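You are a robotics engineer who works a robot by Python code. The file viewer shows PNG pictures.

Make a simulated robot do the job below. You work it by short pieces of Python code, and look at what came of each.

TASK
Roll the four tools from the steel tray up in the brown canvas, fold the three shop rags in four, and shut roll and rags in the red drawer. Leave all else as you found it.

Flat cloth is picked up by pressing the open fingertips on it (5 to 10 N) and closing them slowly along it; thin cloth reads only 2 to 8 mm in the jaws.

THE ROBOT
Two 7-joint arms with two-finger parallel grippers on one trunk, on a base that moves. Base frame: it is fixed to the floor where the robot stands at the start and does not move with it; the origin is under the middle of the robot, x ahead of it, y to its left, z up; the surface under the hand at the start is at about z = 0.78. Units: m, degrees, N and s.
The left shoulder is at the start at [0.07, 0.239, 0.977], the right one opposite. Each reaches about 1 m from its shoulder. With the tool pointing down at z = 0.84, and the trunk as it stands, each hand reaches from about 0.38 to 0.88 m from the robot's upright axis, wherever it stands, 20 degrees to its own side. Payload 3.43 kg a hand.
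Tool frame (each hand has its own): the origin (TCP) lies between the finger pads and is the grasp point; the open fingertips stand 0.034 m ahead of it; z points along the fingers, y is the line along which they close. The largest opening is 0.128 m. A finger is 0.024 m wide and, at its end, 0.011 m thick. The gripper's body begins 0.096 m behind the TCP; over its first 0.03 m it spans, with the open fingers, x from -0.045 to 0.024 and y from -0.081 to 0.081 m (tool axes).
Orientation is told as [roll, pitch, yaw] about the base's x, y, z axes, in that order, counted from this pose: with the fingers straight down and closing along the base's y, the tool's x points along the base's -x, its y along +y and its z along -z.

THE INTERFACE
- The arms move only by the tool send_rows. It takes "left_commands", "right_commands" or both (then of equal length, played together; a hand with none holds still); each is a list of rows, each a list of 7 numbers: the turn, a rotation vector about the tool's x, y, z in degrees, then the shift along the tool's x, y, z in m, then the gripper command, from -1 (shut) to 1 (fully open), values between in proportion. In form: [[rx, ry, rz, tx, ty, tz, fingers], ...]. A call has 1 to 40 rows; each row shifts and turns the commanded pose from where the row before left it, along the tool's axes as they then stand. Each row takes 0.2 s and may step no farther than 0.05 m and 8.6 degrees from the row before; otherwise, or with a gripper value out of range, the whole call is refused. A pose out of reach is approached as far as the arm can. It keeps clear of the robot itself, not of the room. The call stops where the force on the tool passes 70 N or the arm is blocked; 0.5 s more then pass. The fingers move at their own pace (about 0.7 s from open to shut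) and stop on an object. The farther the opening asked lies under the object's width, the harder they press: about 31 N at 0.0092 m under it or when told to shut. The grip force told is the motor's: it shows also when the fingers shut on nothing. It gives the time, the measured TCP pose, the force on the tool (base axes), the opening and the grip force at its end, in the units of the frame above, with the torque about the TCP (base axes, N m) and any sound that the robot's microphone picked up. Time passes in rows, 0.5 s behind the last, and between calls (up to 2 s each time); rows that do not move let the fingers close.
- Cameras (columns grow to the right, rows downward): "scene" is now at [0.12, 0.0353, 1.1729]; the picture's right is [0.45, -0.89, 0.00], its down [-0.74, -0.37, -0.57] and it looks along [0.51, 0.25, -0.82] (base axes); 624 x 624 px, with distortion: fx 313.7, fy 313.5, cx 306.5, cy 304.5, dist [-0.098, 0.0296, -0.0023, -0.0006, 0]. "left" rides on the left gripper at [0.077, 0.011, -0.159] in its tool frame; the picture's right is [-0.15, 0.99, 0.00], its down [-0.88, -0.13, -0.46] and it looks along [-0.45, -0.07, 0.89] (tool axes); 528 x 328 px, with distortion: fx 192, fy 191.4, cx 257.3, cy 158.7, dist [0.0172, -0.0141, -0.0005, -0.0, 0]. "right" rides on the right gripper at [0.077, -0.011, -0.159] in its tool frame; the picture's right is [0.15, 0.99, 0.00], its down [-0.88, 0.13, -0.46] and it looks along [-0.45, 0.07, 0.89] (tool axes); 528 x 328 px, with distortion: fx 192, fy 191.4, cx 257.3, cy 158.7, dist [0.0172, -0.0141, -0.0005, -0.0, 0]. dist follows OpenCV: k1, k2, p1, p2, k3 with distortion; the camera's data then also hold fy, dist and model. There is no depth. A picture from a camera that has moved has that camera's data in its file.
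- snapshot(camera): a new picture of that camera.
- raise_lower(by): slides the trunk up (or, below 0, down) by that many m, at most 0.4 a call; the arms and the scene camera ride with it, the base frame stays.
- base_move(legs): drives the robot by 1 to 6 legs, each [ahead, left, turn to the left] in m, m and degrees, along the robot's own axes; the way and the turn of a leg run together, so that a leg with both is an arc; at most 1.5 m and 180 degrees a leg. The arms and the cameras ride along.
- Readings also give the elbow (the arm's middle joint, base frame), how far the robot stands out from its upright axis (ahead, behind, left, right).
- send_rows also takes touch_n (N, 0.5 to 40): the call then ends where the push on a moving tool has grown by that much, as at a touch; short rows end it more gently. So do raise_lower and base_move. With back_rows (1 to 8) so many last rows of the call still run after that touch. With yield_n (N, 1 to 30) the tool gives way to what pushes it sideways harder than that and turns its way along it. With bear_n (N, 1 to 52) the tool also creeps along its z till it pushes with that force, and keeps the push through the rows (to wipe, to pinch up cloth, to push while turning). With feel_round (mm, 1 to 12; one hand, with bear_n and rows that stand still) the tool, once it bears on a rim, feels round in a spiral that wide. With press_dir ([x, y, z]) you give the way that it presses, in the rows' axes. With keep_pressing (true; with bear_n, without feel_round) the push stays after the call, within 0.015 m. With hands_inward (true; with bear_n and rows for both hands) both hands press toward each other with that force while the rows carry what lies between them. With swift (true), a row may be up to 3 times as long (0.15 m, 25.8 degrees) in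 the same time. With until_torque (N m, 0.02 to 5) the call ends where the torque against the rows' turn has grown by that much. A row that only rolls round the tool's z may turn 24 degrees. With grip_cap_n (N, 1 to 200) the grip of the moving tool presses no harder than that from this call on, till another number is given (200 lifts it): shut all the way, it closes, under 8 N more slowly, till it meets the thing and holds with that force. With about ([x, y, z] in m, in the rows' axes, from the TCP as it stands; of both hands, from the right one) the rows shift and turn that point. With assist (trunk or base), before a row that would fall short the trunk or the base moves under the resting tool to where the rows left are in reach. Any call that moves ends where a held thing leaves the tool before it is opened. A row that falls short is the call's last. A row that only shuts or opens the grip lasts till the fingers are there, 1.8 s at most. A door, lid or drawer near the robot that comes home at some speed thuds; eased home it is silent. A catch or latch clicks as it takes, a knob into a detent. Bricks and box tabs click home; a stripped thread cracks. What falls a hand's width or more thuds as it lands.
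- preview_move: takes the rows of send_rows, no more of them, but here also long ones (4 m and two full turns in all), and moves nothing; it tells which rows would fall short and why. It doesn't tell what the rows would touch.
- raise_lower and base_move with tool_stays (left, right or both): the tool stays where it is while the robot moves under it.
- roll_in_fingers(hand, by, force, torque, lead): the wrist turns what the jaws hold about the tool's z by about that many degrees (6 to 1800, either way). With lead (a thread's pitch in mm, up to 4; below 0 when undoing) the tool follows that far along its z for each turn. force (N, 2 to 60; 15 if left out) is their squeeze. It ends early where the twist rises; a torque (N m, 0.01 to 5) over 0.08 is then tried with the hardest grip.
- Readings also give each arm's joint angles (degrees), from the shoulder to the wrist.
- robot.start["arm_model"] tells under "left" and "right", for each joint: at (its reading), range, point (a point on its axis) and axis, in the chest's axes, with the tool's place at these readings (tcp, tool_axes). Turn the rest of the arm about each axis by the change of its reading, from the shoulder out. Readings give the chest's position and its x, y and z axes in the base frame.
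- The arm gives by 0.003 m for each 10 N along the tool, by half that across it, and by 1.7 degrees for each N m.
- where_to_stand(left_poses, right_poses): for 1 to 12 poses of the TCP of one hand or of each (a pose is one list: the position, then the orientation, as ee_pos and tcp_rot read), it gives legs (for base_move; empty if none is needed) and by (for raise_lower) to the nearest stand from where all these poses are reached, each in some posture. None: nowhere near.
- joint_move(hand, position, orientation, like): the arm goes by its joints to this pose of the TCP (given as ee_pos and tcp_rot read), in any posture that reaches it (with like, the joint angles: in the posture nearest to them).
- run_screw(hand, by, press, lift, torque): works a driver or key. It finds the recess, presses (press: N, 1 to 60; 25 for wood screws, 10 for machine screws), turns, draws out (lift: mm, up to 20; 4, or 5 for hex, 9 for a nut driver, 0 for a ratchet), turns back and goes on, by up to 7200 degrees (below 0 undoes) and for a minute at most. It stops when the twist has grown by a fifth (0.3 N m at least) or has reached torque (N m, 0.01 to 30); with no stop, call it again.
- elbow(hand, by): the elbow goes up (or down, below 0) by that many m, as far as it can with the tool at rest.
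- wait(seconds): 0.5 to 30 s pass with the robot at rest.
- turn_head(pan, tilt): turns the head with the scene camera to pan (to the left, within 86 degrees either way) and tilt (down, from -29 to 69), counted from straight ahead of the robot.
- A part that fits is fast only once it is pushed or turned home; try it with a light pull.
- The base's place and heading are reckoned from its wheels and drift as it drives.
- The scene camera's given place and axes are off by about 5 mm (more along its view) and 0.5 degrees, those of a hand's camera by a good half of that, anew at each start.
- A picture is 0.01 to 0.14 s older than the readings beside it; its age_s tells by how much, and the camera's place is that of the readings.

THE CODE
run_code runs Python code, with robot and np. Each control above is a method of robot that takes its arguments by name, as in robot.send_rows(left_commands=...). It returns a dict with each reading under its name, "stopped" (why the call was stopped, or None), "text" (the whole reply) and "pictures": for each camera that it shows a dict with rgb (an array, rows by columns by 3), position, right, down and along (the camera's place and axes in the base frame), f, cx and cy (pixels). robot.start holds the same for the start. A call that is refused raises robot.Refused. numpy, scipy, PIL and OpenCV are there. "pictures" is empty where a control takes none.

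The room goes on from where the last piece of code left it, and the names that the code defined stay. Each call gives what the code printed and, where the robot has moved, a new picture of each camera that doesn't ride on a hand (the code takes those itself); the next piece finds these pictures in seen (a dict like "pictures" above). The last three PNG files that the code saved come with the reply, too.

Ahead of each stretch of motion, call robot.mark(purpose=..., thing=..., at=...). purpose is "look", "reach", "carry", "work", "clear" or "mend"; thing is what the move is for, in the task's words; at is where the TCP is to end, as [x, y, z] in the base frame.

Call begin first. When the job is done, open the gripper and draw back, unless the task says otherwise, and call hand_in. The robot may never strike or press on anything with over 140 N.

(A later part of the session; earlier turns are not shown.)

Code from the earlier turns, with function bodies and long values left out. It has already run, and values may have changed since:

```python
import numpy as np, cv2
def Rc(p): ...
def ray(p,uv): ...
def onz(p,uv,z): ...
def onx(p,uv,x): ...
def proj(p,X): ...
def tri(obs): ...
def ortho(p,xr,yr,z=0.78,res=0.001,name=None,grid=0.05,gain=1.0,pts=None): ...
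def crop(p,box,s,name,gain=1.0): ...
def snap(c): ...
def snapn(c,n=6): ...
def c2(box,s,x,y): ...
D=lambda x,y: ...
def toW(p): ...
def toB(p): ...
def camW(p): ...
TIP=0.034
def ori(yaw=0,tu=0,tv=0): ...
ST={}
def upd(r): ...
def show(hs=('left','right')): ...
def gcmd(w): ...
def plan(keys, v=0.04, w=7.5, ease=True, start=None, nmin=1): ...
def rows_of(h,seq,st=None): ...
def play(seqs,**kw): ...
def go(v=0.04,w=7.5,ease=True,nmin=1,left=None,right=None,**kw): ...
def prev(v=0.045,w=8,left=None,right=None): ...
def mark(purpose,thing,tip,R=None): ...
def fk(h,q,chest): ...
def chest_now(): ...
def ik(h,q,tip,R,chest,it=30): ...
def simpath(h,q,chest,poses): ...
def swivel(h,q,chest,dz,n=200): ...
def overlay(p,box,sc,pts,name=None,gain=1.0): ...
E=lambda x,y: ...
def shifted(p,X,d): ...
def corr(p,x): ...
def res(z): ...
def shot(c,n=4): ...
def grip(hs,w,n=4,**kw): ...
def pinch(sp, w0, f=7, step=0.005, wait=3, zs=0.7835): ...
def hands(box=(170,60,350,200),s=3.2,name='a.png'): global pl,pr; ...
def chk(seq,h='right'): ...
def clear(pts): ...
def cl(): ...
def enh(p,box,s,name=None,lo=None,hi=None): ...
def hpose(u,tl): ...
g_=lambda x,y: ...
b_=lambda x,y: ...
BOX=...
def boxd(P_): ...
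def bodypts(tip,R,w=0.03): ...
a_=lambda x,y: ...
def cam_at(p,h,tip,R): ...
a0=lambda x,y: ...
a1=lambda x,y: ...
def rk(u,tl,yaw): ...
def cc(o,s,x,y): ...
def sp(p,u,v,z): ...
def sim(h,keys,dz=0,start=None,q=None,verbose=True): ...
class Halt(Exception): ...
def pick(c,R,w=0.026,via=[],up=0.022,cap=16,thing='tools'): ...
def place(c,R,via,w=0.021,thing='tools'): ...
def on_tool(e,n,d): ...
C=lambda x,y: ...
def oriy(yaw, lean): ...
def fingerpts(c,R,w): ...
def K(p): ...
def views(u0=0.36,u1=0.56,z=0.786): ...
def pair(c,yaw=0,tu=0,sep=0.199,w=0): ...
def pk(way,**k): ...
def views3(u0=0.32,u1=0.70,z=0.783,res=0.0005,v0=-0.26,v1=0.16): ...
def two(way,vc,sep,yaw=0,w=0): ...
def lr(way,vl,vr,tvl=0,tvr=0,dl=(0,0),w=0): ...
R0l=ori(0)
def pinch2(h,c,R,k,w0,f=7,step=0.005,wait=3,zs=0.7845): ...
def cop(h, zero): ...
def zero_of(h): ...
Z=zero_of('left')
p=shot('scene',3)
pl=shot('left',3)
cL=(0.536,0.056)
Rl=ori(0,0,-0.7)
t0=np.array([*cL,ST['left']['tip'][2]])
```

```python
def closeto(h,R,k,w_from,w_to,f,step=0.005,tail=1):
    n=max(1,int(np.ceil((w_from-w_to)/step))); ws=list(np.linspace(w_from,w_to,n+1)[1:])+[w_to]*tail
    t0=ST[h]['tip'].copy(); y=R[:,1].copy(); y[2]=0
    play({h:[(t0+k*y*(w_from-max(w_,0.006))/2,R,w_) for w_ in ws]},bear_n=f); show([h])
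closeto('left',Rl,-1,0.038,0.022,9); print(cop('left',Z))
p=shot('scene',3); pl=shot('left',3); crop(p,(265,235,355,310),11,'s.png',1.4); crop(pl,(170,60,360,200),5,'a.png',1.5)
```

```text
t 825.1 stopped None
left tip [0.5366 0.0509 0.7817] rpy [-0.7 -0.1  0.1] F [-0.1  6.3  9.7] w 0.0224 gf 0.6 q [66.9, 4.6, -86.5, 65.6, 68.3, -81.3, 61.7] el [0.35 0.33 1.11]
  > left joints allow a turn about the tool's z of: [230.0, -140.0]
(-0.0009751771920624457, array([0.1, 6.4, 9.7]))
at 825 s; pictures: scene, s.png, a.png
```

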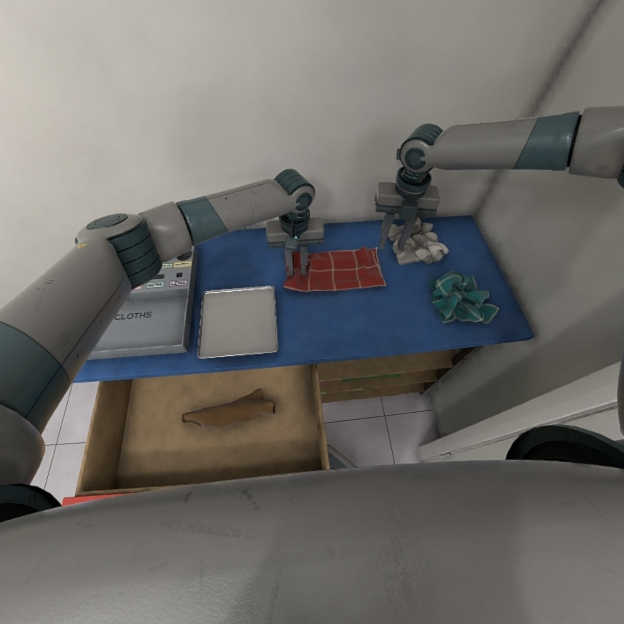

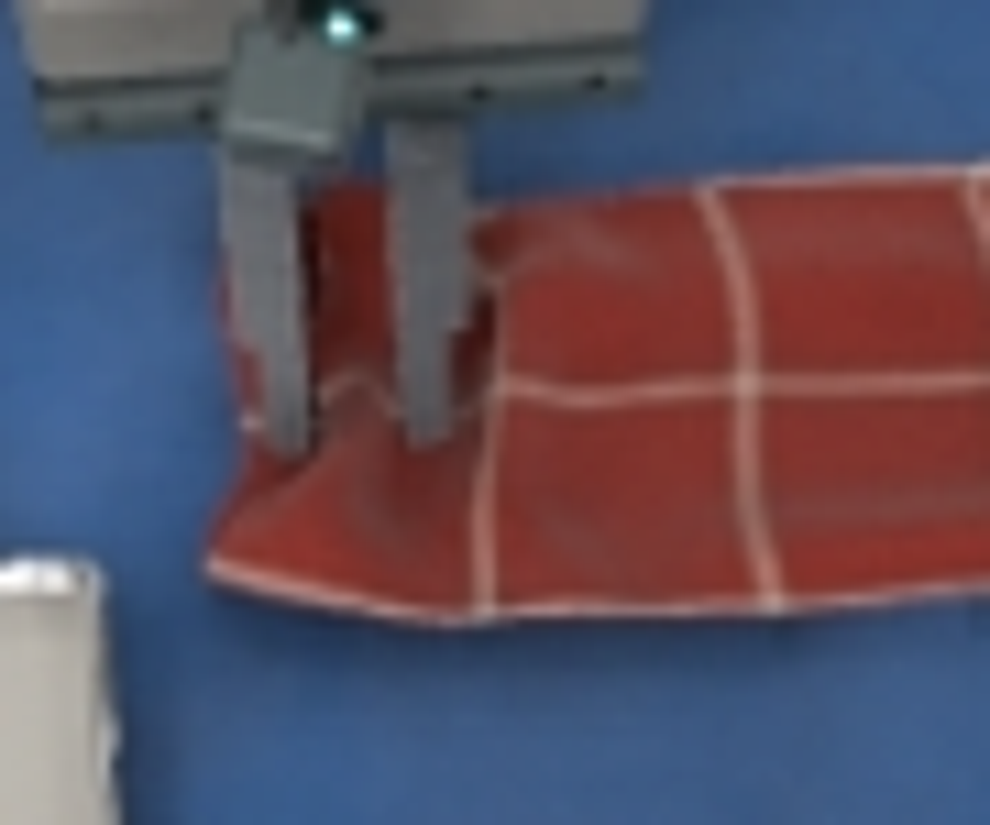

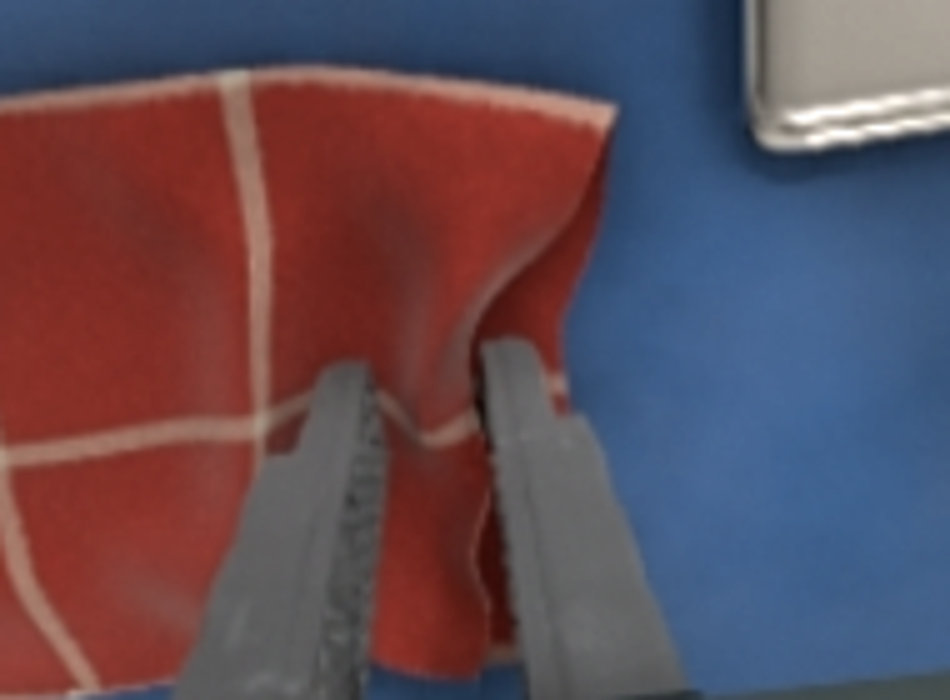

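```python
closeto('left',Rl,-1,0.0224,0.0,9,step=0.004,tail=2)
t=ST['left']['tip']
mark('carry','red shop rag',[t[0],t[1]-0.008,0.83],R0l)
go(v=0.012,left=[([t[0],t[1]-0.001,0.790],Rl,0),([t[0],t[1]-0.008,0.83],R0l,0)]); show(['left'])
p=shot('scene',3); pl=shot('left',3); crop(p,(265,225,395,310),9,'s.png',1.4); crop(pl,(130,40,380,220),4.5,'a.png',1.5)
```

```text
t 831.6 stopped None
left tip [0.5364 0.0407 0.7817] rpy [-0.9 -0.2  0.3] F [0.8 2.6 8.7] w 0.0027 gf 14.9 q [66.7, 3.4, -86.1, 64.6, 68.0, -81.2, 61.8] el [0.35 0.32 1.11]
  > left joints allow a turn about the tool's z of: [230.0, -140.0]
t 833.2 stopped None
left tip [0.5359 0.0316 0.826 ] rpy [-0.2  0.4 -0.2] F [0.1 0.1 0.1] w 0.0027 gf 13.6 q [69.6, 2.9, -84.3, 67.0, 69.7, -86.0, 63.1] el [0.35 0.32 1.13]
  > left joints allow a turn about the tool's z of: [230.0, -140.0]
at 833 s; pictures: scene, s.png, a.png
```

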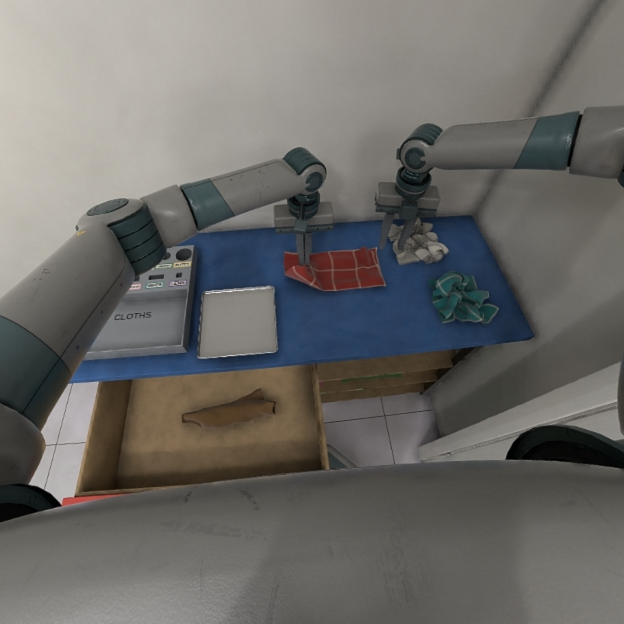

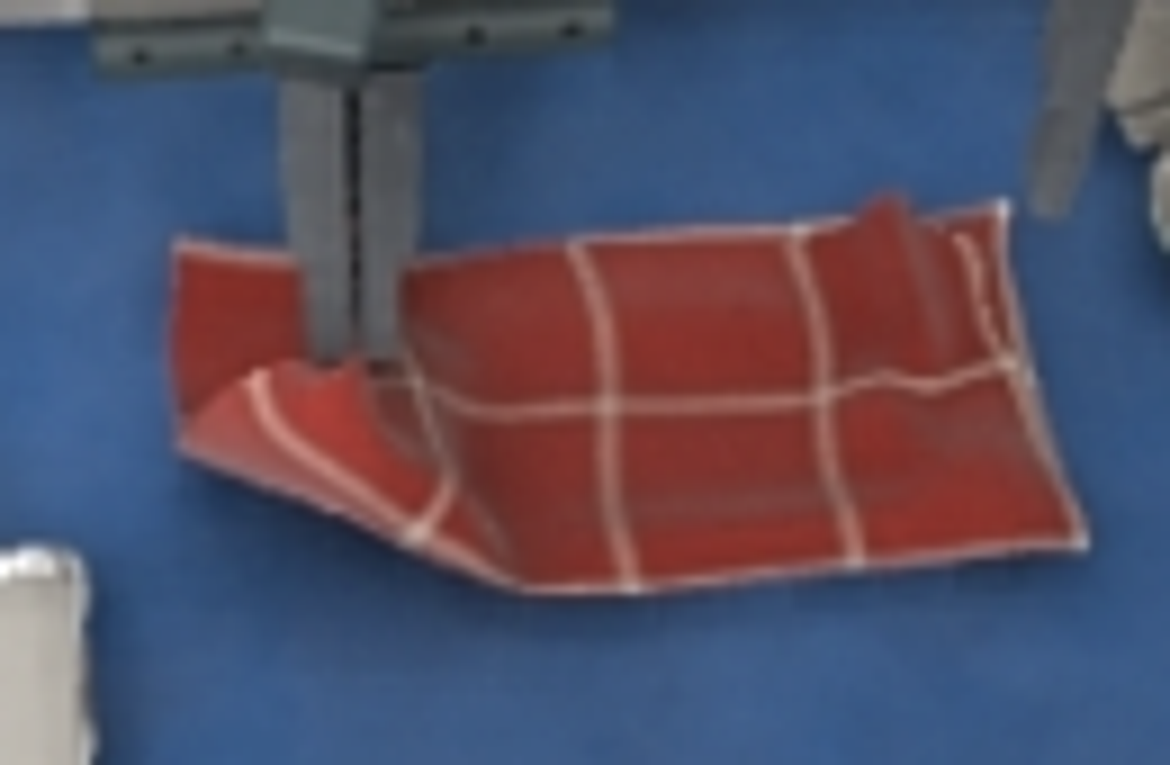

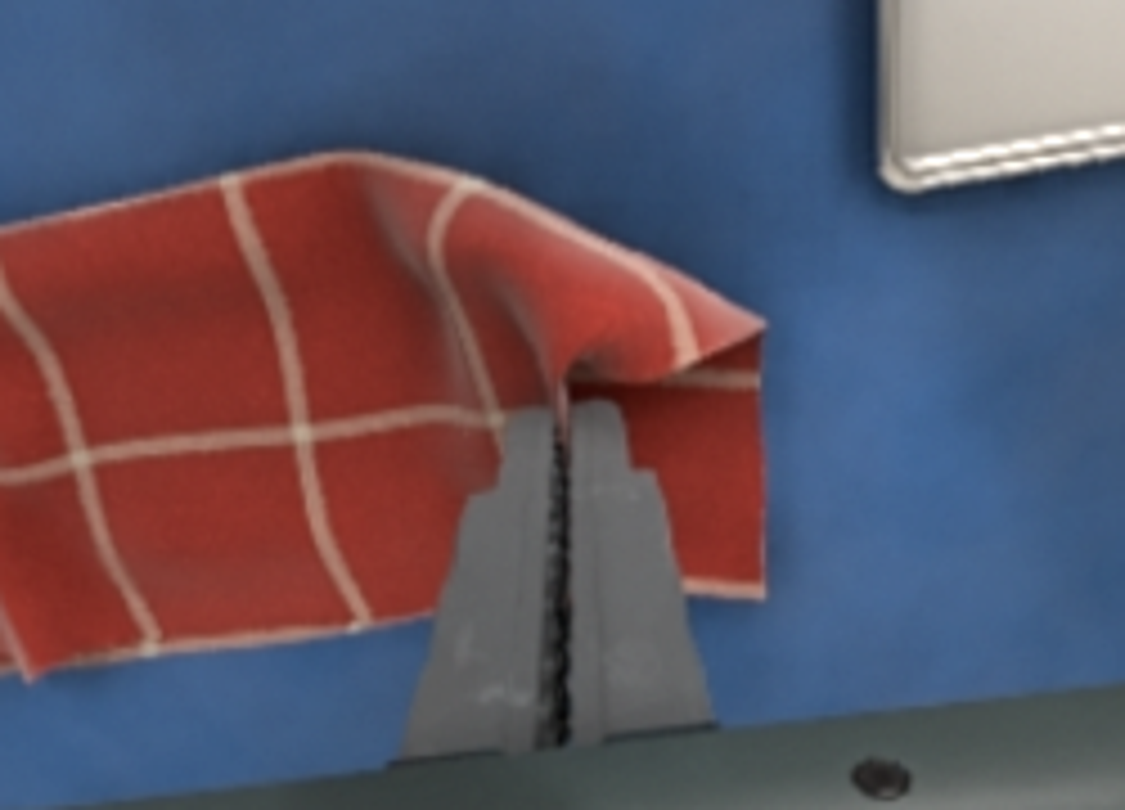

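```python
Rl=ori(0,0,-1.2)
mark('mend','red shop rag',[0.536,0.068,0.783],Rl)
go(v=0.012,left=[([0.535,0.043,0.795],Rl,0)])
go(v=0.007,nmin=4,left=[([0.535,0.050,0.793],Rl,0.012),([0.536,0.069,0.797],Rl,0.050)]); show(['left'])
Z=zero_of('left')
p=shot('scene',3); pl=shot('left',3); crop(p,(265,235,355,310),11,'s.png',1.4)
ortho(pl,(0.45,0.62),(-0.04,0.12),z=0.783,res=0.0002,grid=0.02,gain=1.4,name='a.png')
```

```text
t 836.2 stopped None
left tip [0.536  0.0689 0.7962] rpy [-1.6 -0.1  0.1] F [-0.1 -0.5  0.2] w 0.0498 gf 0.0 q [67.4, 8.0, -85.2, 70.2, 68.8, -82.3, 62.1] el [0.35 0.36 1.12]
  > left joints allow a turn about the tool's z of: [230.0, -140.0]
at 836 s; pictures: scene, s.png, a.png
```

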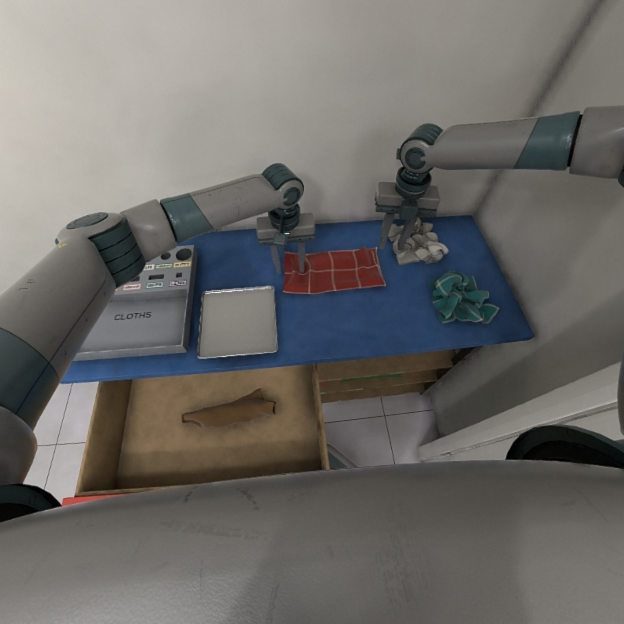

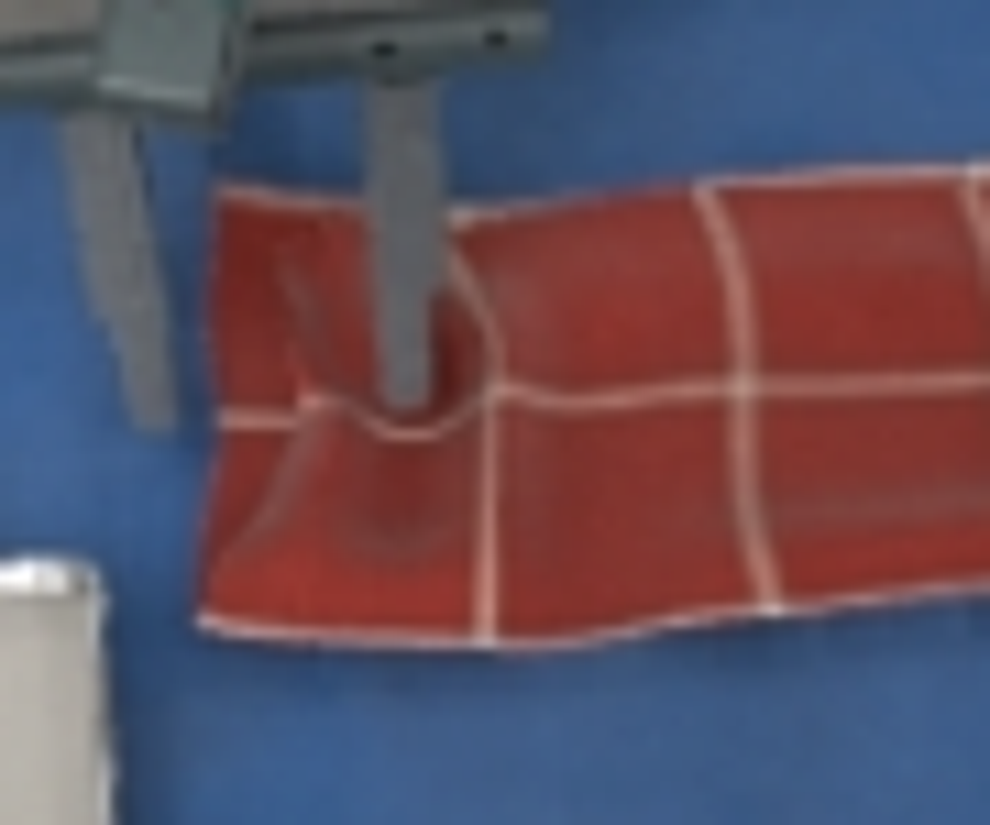

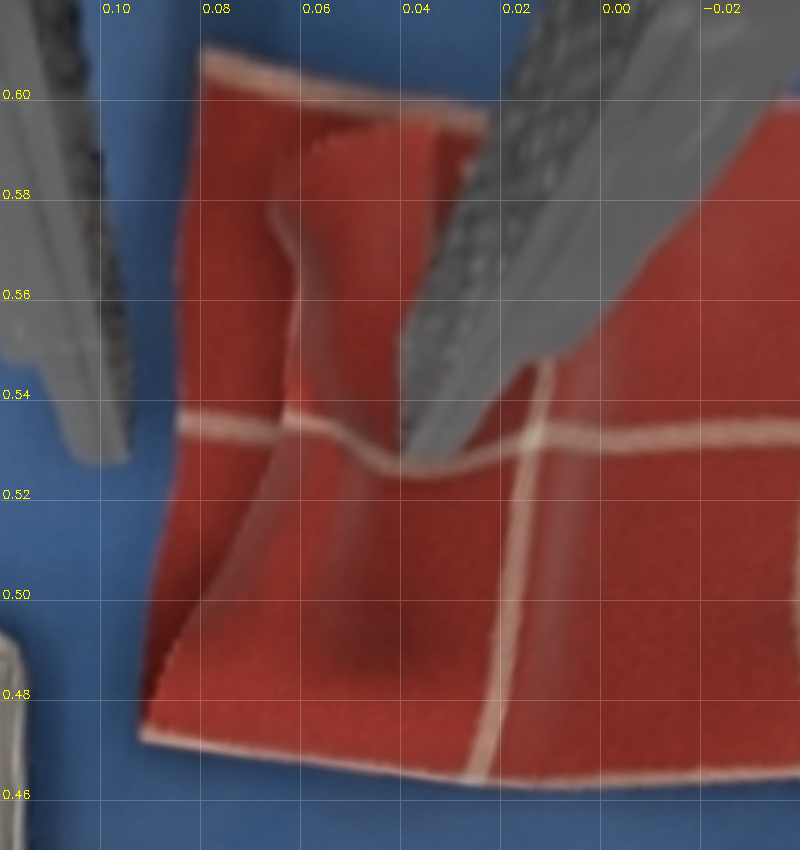

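```python
go(v=0.008,left=[([0.536,0.063,0.7845],Rl,0.050)])
z0=ST['left']['tip'][2]
play({'left':[(np.array([0.536,v_,z0]),Rl,0.05) for v_ in(0.063,0.063,0.066,0.069,0.069,0.068,0.068,0.068)]},bear_n=7); show(['left']); print(cop('left',Z), ST['left']['R'][:,1])
pl=shot('left',3); ortho(pl,(0.45,0.62),(-0.04,0.12),z=0.783,res=0.0002,grid=0.02,gain=1.4,name='a.png')
```

```text
t 839.2 stopped None
left tip [0.536  0.0654 0.781 ] rpy [-1.8  0.1 -0.1] F [-1.2 -3.5  6.7] w 0.0498 gf 0.1 q [66.1, 7.2, -85.2, 68.1, 68.1, -81.0, 60.8] el [0.34 0.35 1.11]
  > left joints allow a turn about the tool's z of: [230.0, -140.0]
(-0.02895746078740318, array([-0.9, -3.2,  7.1])) [ 0.0017  0.9995 -0.0314]
at 839 s; pictures: scene, a.png
```

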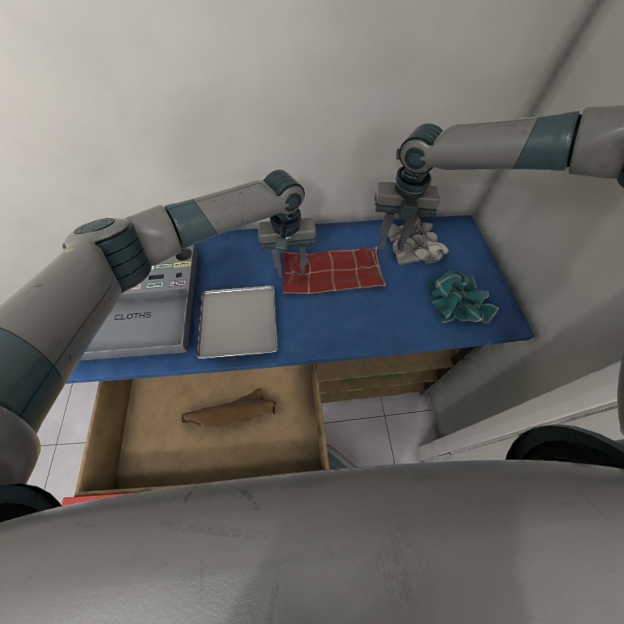

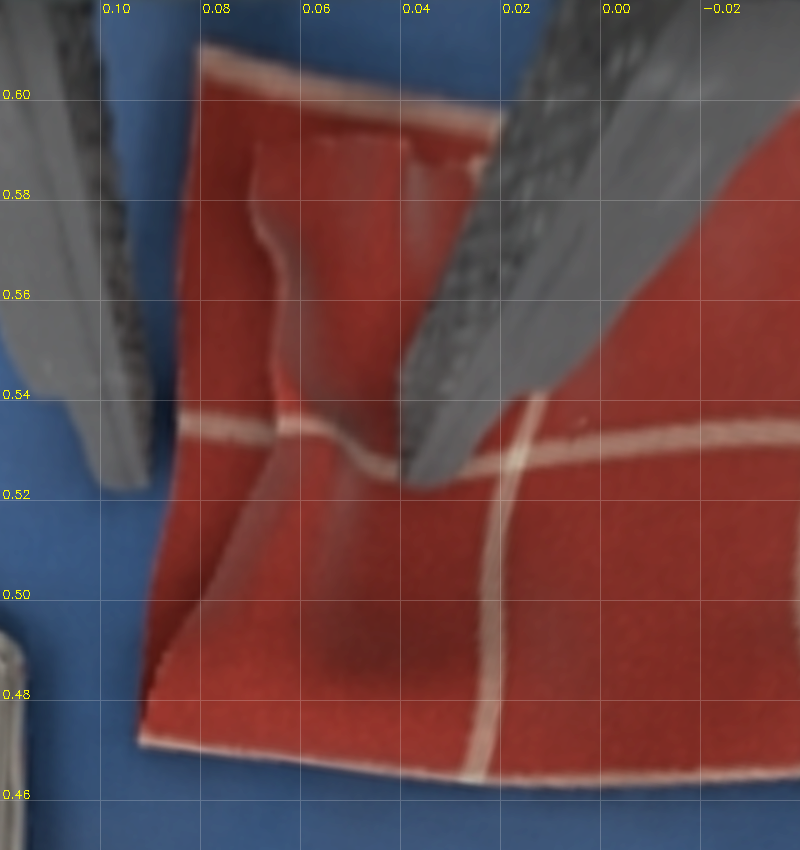

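```python
Rl=ori(0,0,-2.7)
t0=ST['left']['tip'].copy(); t0[1]=0.0645
play({'left':[(t0,Rl,0.05)]*4},bear_n=8); show(['left']); print(cop('left',Z), ST['left']['R'][:,1])
```

```text
t 840.3 stopped None
left tip [0.536  0.0657 0.7811] rpy [-2.2  0.1 -0.1] F [-1.5 -2.8  8.3] w 0.0494 gf 0.0 q [66.0, 7.4, -85.0, 68.1, 68.2, -80.9, 60.6] el [0.34 0.35 1.11]
  > left joints allow a turn about the tool's z of: [230.0, -140.0]
(0.02281666296781452, array([-1.6, -1.7,  8.4])) [ 0.0017  0.9993 -0.0384]
at 840 s; pictures: scene
```

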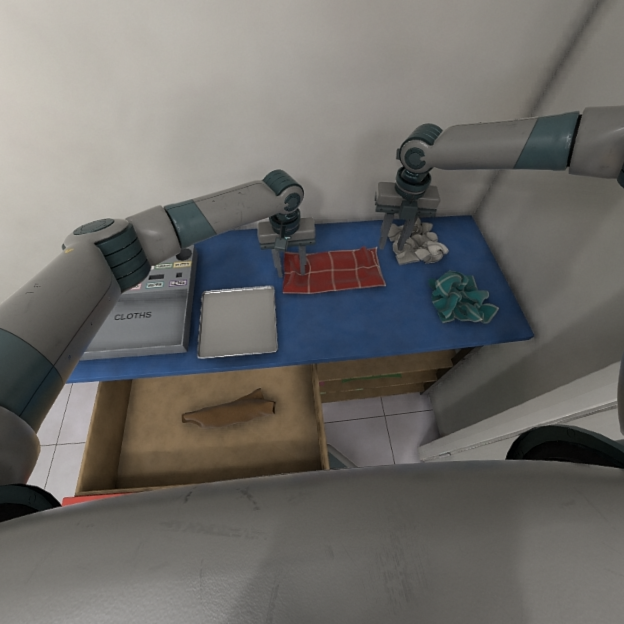

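```python
t0=ST['left']['tip'].copy()
seq=[(t0+np.array([0,-(0.0494-w_)/2,0]),ori(0,0,-tv),w_) for w_,tv in((0.045,2.3),(0.040,2.5),(0.035,2.7),(0.030,3.0),(0.026,3.2),(0.026,3.2))]
play({'left':seq},bear_n=8); show(['left']); print(cop('left',Z))
p=shot('scene',3); pl=shot('left',3); crop(p,(265,235,355,310),11,'s.png',1.4); crop(pl,(170,60,360,200),5,'a.png',1.5)
```

```text
t 841.8 stopped None
left tip [0.537  0.0567 0.7812] rpy [-3.1 -0.4  0. ] F [-0.1  3.7  7.3] w 0.0258 gf 0.2 q [65.7, 6.8, -84.6, 68.0, 67.7, -80.2, 61.0] el [0.34 0.35 1.11]
  > left joints allow a turn about the tool's z of: [230.0, -140.0]
(-0.00562472744907341, array([0.1, 4.3, 7.1]))
at 842 s; pictures: scene, s.png, a.png
```

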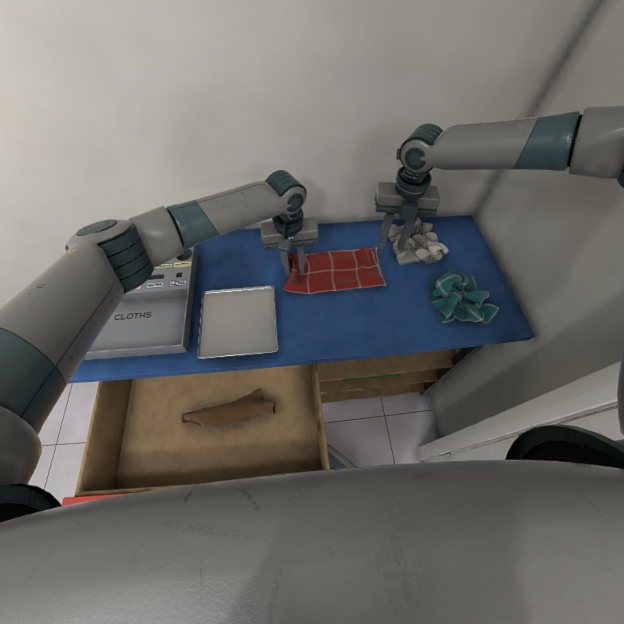

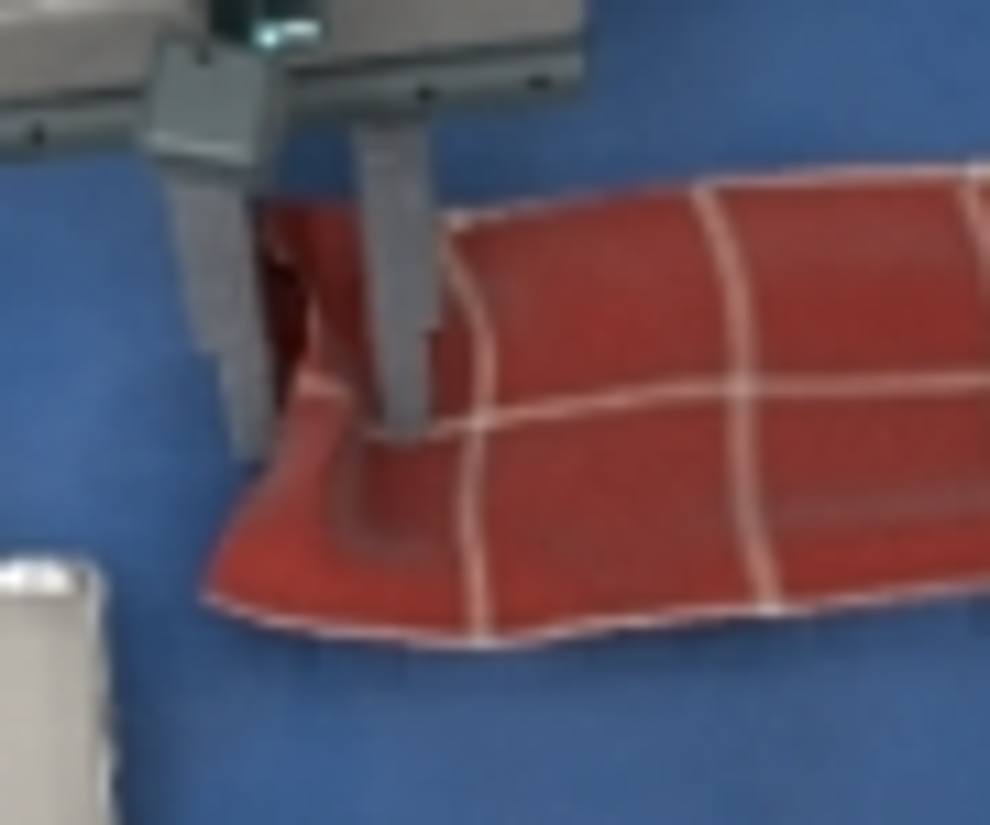

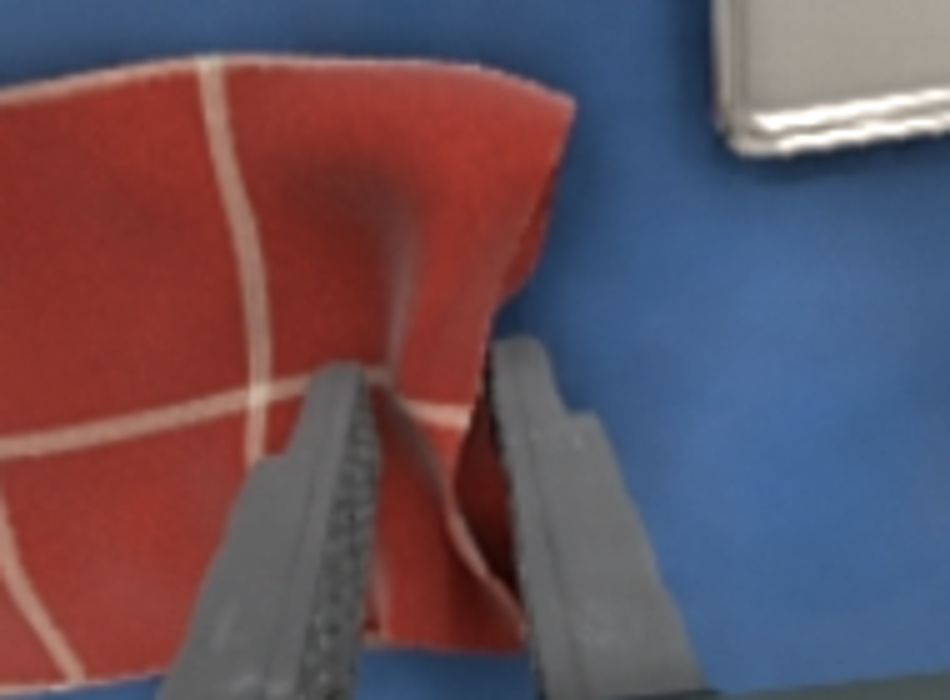

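```python
t0=ST['left']['tip'].copy()
seq=[(t0+np.array([0,-(0.0258-max(w_,0.008))/2,0]),ori(0,0,-tv),w_) for w_,tv in((0.021,3.5),(0.016,3.9),(0.011,4.2),(0.006,4.2),(0.0,4.2),(0,4.2),(0,4.2))]
play({'left':seq},bear_n=7); show(['left'])
t=ST['left']['tip']
mark('carry','red shop rag',[t[0],t[1]-0.008,0.83],R0l)
go(v=0.012,left=[([t[0],t[1]-0.001,0.790],ori(0,0,-4),0),([t[0],t[1]-0.008,0.835],R0l,0)]); show(['left'])
p=shot('scene',3); pl=shot('left',3); crop(p,(265,225,395,310),9,'s.png',1.4); crop(pl,(130,40,380,220),4.5,'a.png',1.5)
```

```text
t 848.3 stopped None
left tip [0.5369 0.0481 0.7814] rpy [-4.2  0.   0.1] F [-0.5  3.3  7.2] w 0.0042 gf 8.8 q [65.4, 6.2, -83.9, 67.1, 68.1, -79.7, 60.4] el [0.34 0.34 1.1 ]
  > left joints allow a turn about the tool's z of: [230.0, -140.0]
t 850.1 stopped None
left tip [0.5362 0.0383 0.8321] rpy [-0.3  0.2  0.1] F [ 0.2 -0.1 -0.1] w 0.0038 gf 8.1 q [69.5, 4.0, -83.2, 68.6, 69.2, -86.9, 63.7] el [0.35 0.33 1.13]
  > left joints allow a turn about the tool's z of: [230.0, -140.0]
at 850 s; pictures: scene, s.png, a.png
```

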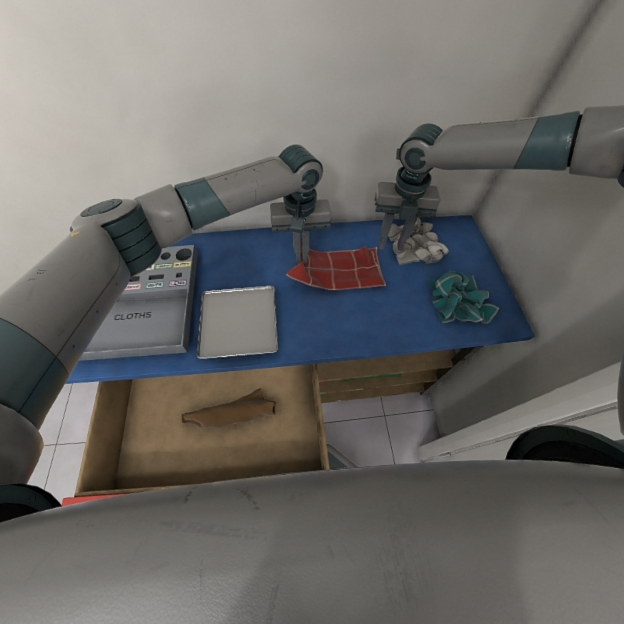

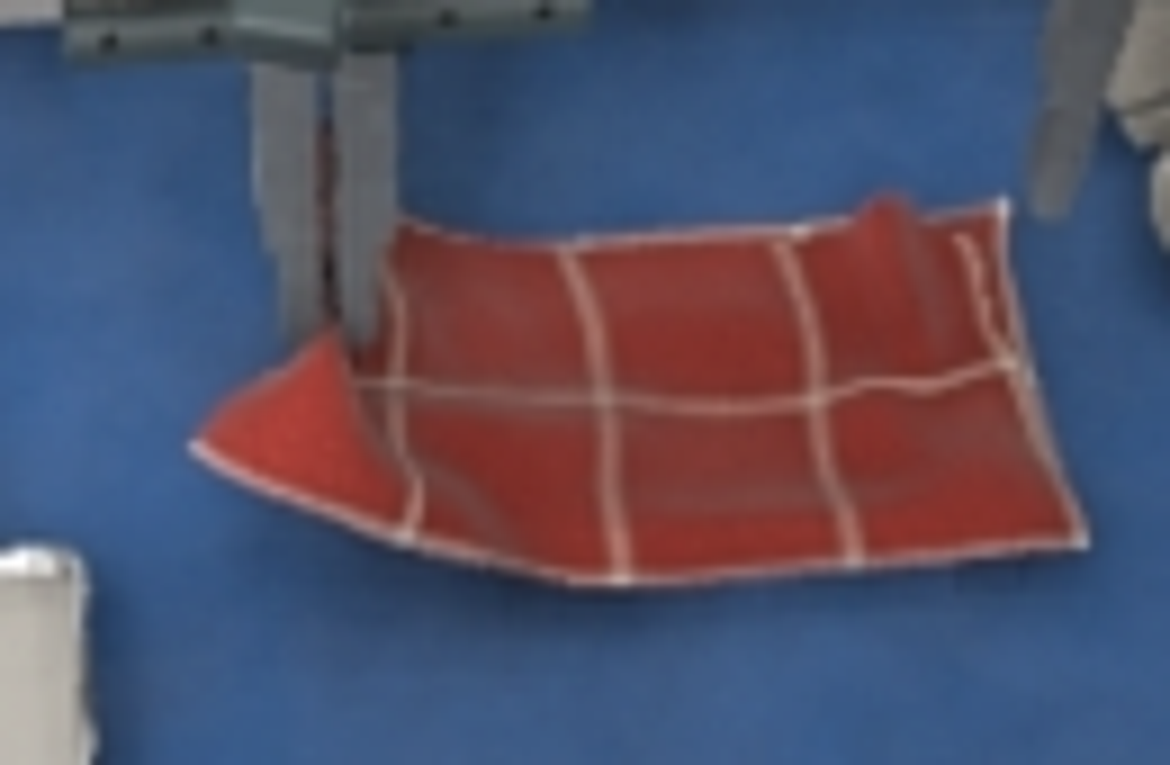

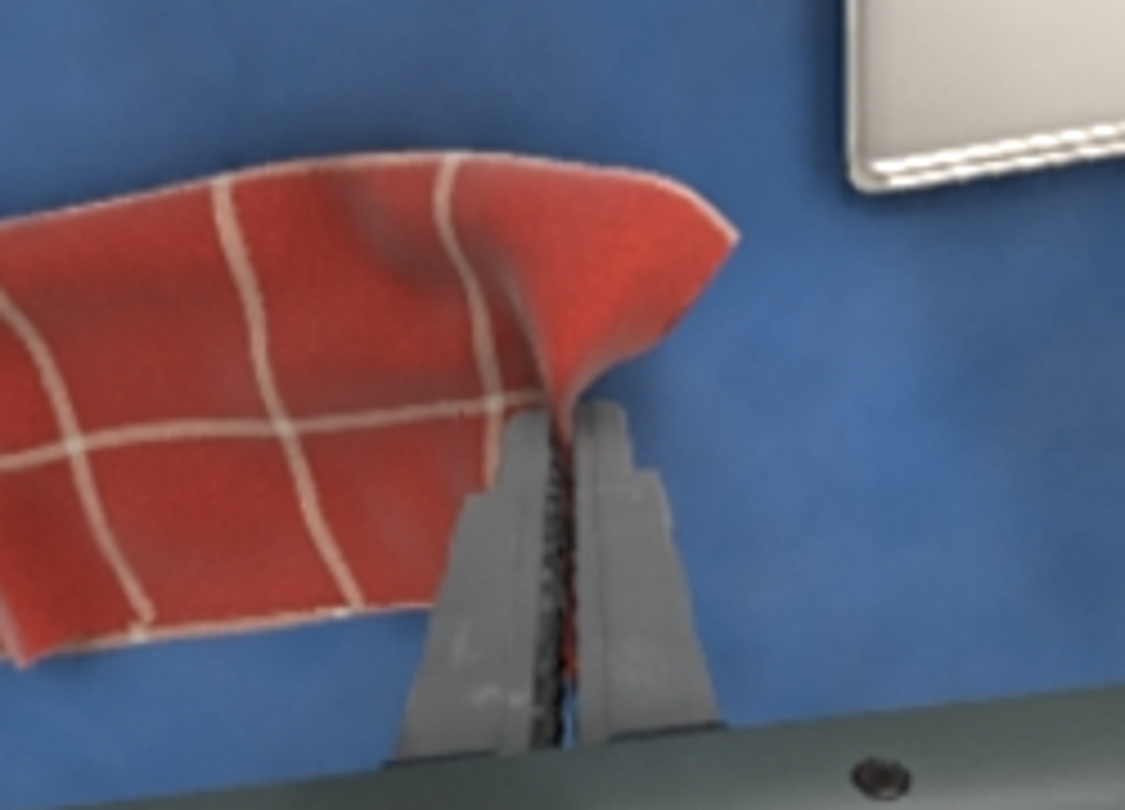

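```python
p=shot('scene'); crop(p,(0,0,624,624),2,'s.png',1.3)
hands((100,30,420,280),2.5)
show(); print(ST['r']['text']); print(BOX)
```

```text
t 850.1 stopped None
left tip [0.5362 0.0383 0.8321] rpy [-0.3  0.2  0.1] F [ 0.2 -0.1 -0.1] w 0.0038 gf 8.1 q [69.5, 4.0, -83.2, 68.6, 69.2, -86.9, 63.7] el [0.35 0.33 1.13]
right tip [ 0.5295 -0.1898  0.8699] rpy [ -0.2   0.3 169.9] F [-0.2  0.5  1.3] w 0.0353 gf 0.1 q [92.1, 40.6, -115.1, 91.2, 90.7, -65.8, -119.5] el [ 0.3  -0.41  1.28]
  > left joints allow a turn about the tool's z of: [230.0, -140.0]
time_s: 850.1
left_ee_pos: [0.5361, -0.0412, 0.8661]
left_tcp_rot: [-0.3, 0.2, -8.4]
left_contact_force: [0.2, -0.1, -0.1]
left_torque: [-0.01, 0.01, -0.03]
left_grip_width: 0.0038
left_grip_force: 8.1
left_joint angles: [69.5, 4.0, -83.2, 68.6, 69.2, -86.9, 63.7]
left_elbow: [0.399, 0.272, 1.133]
right_ee_pos: [0.4954, -0.266, 0.9039]
right_tcp_rot: [-0.2, 0.3, 161.4]
right_contact_force: [-0.1, 0.5, 1.3]
right_torque: [-0.06, -0.03, -0.01]
right_grip_width: 0.0353
right_grip_force: 0.1
right_joint angles: [92.1, 40.6, -115.1, 91.2, 90.7, -65.8, -119.5]
right_elbow: [0.237, -0.445, 1.278]
left joints allow a turn about the tool's z of: [230.0, -140.0]
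trunk travel left (down, up): [-0.76, 0.18]
robot x, y, heading: [-0.101, 0.1029, -8.3]
stands out: [0.74, 0.3, 0.31, 0.58]
chest position: [-0.0973, 0.1018, 1.2795]
chest axes: [[0.9899, -0.1418, -0.0049], [0.1418, 0.9899, 0.0013], [0.0046, -0.002, 1.0]]
head pan, tilt: [-5.9, 58.1]
[((0.278, -0.53, 0.752), (0.72, 0.64, 0.78)), ((0.012, 0.005, 0.6), (0.046, 0.565, 0.757)), ((0.03, 0.02, 0.6), (0.45, 0.036, 0.745)), ((0.03, 0.544, 0.6), (0.45, 0.56, 0.745)), ((0.322, 0.328, 0.78), (0.66, 0.63, 0.822))]
at 850 s; pictures: s.png, a.png
```

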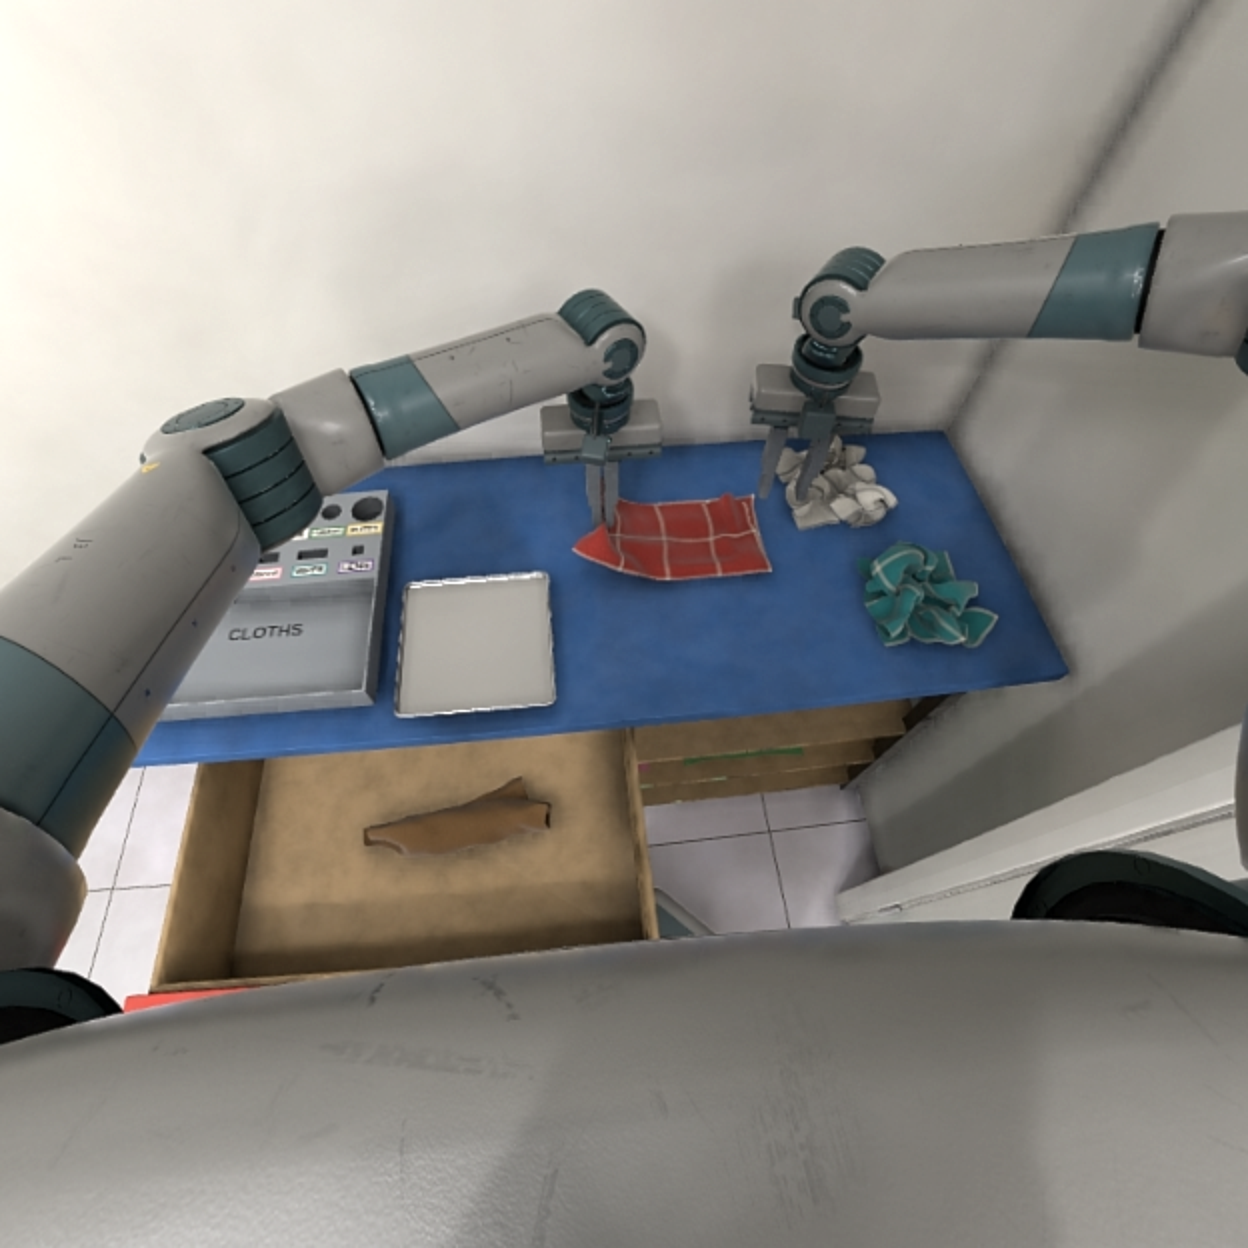

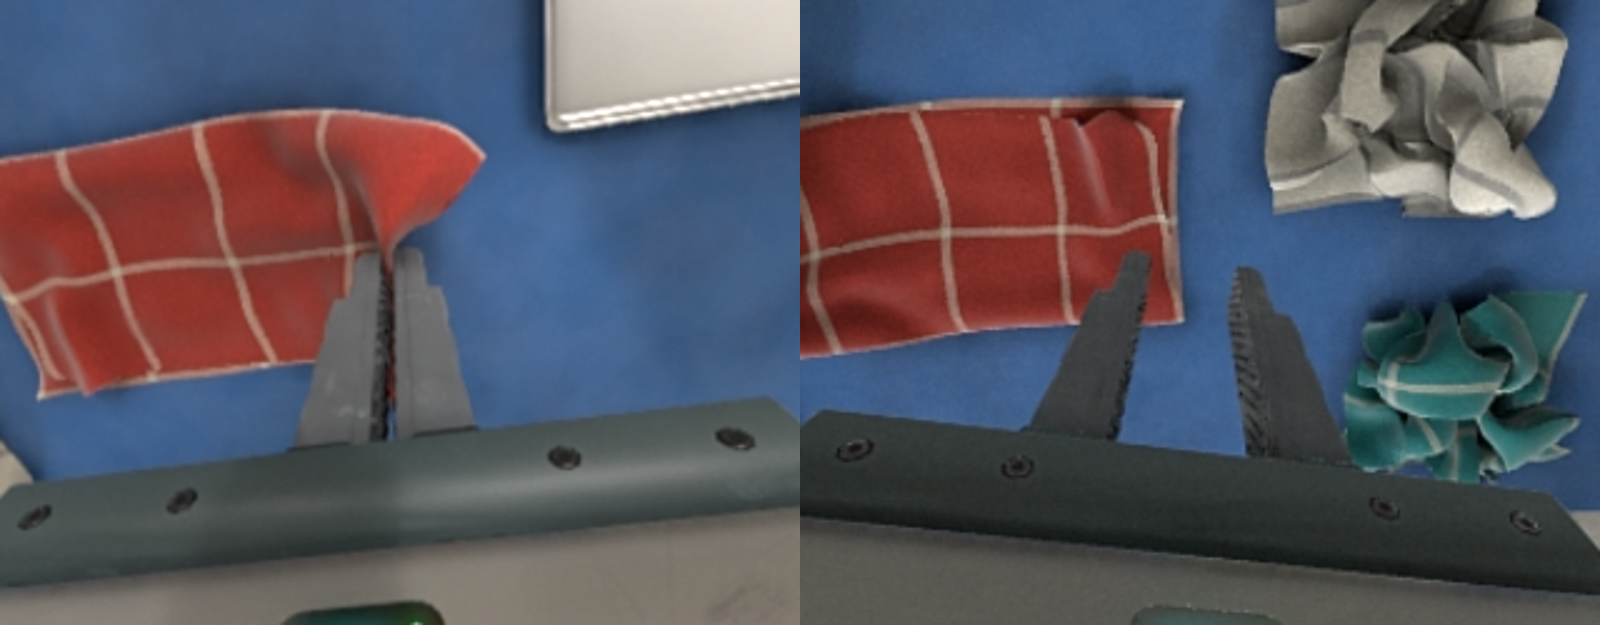

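```python
print(chest_now())
U=0.118
keys=[([0.53,0.0,0.93],ori(0),0),([0.50,0.02,1.06],ori(0),0),([0.36,0.22,1.07],ori(0),0),([0.25,0.45,1.07],ori(0,0,-4),0),([0.15,0.53,1.03],ori(0,0,-9),0),([U,0.53,0.90],ori(0,0,-10),0),([U,0.53,0.83],ori(0,0,-10),0),
 ([U,0.49,0.795],ori(0,0,-12),0),([U,0.42,0.735],ori(0,0,-8),0),([U,0.365,0.695],ori(0,0,0),0),([U,0.42,0.68],ori(0,0,8),0),([U,0.47,0.635],ori(0,0,14),0),([U,0.49,0.61],ori(0,0,15),0),([U,0.525,0.61],ori(0,0,15),0.02)]
q,out=sim('left',keys)
for k in keys: print(np.round(k[0],3),boxd(bodypts(np.array(k[0]),k[1],0.02)))
prev(left=keys)
```

```text
(array([-0.1113,  0.0863,  1.2795]), array([[ 1.    , -0.0061,  0.0048],
       [ 0.0061,  1.    , -0.0013],
       [-0.0049,  0.0013,  1.    ]]))
left [0.53 0.   0.93] clear 0.125 err 0.000 [ 76.   0. -80.  70.  74. -94.  67.] [0.37 0.3  1.18]
left [0.5  0.02 1.06] clear 0.136 err 0.000 [  85.    4.  -74.   81.   82. -105.   75.] [0.38 0.33 1.25]
left [0.36 0.22 1.07] clear 0.176 err 0.000 [  80.   33.  -67.  124.   93. -109.   89.] [0.32 0.54 1.23]
left [0.25 0.45 1.07] clear 0.312 err 0.000 [ 70.  78. -55. 140. 101. -99.  61.] [0.06 0.74 1.26]
left [0.15 0.53 1.03] clear 0.430 err 0.003 [ 61. 109. -65. 143. 101. -76.  34.] [-0.14  0.74  1.35]
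left [0.118 0.53  0.9  ] clear 0.514 err 0.008 [ 53. 107. -88. 142.  77. -55.  36.] [-0.12  0.74  1.34]
left [0.118 0.53  0.83 ] clear 0.542 err 0.000 [ 50. 100. -97. 137.  66. -48.  41.] [-0.08  0.75  1.31]
left [0.118 0.49  0.795] clear 0.542 err 0.000 [  48.   93. -101.  137.   57.  -45.   51.] [-0.05  0.75  1.27]
left [0.118 0.42  0.735] clear 0.542 err 0.000 [  43.   76. -104.  137.   35.  -55.   76.] [0.04 0.73 1.18]
left [0.118 0.365 0.695] clear 0.542 err 0.000 [  39.   60. -105.  136.   28.  -74.   89.] [0.1  0.68 1.09]
left [0.118 0.42  0.68 ] clear 0.542 err 0.000 [  39.   61. -106.  133.   26.  -77.   88.] [0.09 0.69 1.09]
left [0.118 0.47  0.635] clear 0.542 err 0.000 [  37.   61. -108.  124.   24.  -75.   87.] [0.09 0.68 1.09]
left [0.118 0.49  0.61 ] clear 0.542 err 0.000 [  36.   60. -108.  119.   23.  -71.   86.] [0.08 0.68 1.08]
left [0.118 0.525 0.61 ] clear 0.542 err 0.000 [  37.   64. -109.  117.   23.  -67.   83.] [0.07 0.7  1.1 ]
[0.53 0.   0.93] [0.185, 0.511, 0.23, 0.563, 0.331]
[0.5  0.02 1.06] [0.315, 0.556, 0.352, 0.607, 0.39]
[0.36 0.22 1.07] [0.325, 0.461, 0.392, 0.465, 0.294]
[0.25 0.45 1.07] [0.323, 0.396, 0.53, 0.363, 0.287]
[0.15 0.53 1.03] [0.303, 0.317, 0.571, 0.315, 0.287]
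[0.118 0.53  0.9  ] [0.21, 0.182, 0.509, 0.184, 0.22]
[0.118 0.53  0.83 ] [0.168, 0.119, 0.487, 0.114, 0.196]
[0.118 0.49  0.795] [0.154, 0.089, 0.441, 0.08, 0.18]
[0.118 0.42  0.735] [0.136, 0.061, 0.347, 0.092, 0.162]
[0.118 0.365 0.695] [0.123, 0.06, 0.261, 0.127, 0.159]
[0.118 0.42  0.68 ] [0.116, 0.06, 0.29, 0.097, 0.159]
[0.118 0.47  0.635] [0.115, 0.04, 0.314, 0.045, 0.152]
[0.118 0.49  0.61 ] [0.109, 0.014, 0.328, 0.015, 0.152]
[0.118 0.525 0.61 ] [0.109, 0.014, 0.363, 0.0, 0.152]
34 rows: left hand would fall short: row 21 (row 21: joint 4 at its end (1 is at the shoulder); short by 0.012 m and 0.0 degrees; another posture of the arm reaches the last pose; with assist the robot looks for a place from which the rows are in reach)
at 850 s; pictures: scene
```

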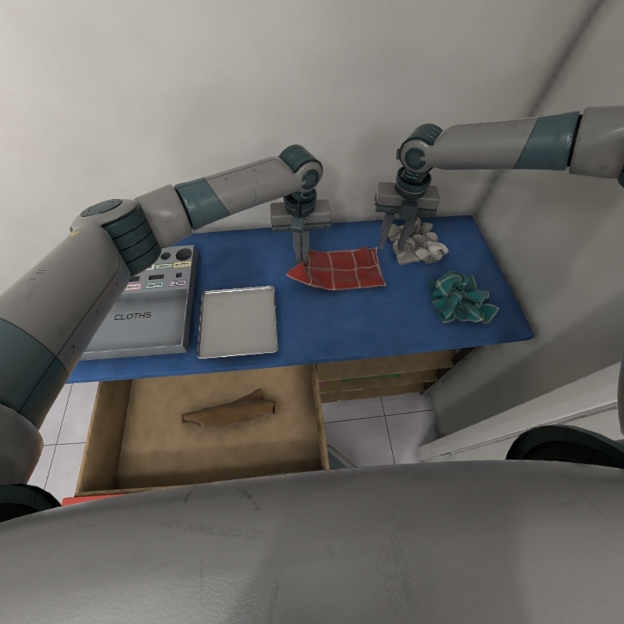

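```python
mark('carry','red shop rag',[0.47,0.04,1.06],ori(0))
go(left=[([0.533,0.0,0.91],ori(0),0),([0.52,-0.005,1.0],ori(0),0),([0.47,0.04,1.06],ori(0),0)],v=0.028)
show(['left'])
p=shot('scene'); crop(p,(170,100,470,400),4,'s.png',1.3)
hands((100,30,420,280),2.5)
```

```text
t 853.0 stopped None
left tip [0.4701 0.0394 1.06  ] rpy [0.1 0.1 0.1] F [ 0.4 -0.1  0.2] w 0.0038 gf 7.9 q [89.4, 8.6, -80.5, 89.9, 89.2, -99.5, 80.9] el [0.38 0.36 1.28]
  > left joints allow a turn about the tool's z of: [250.0, -90.0]
at 854 s; pictures: scene, s.png, a.png
```

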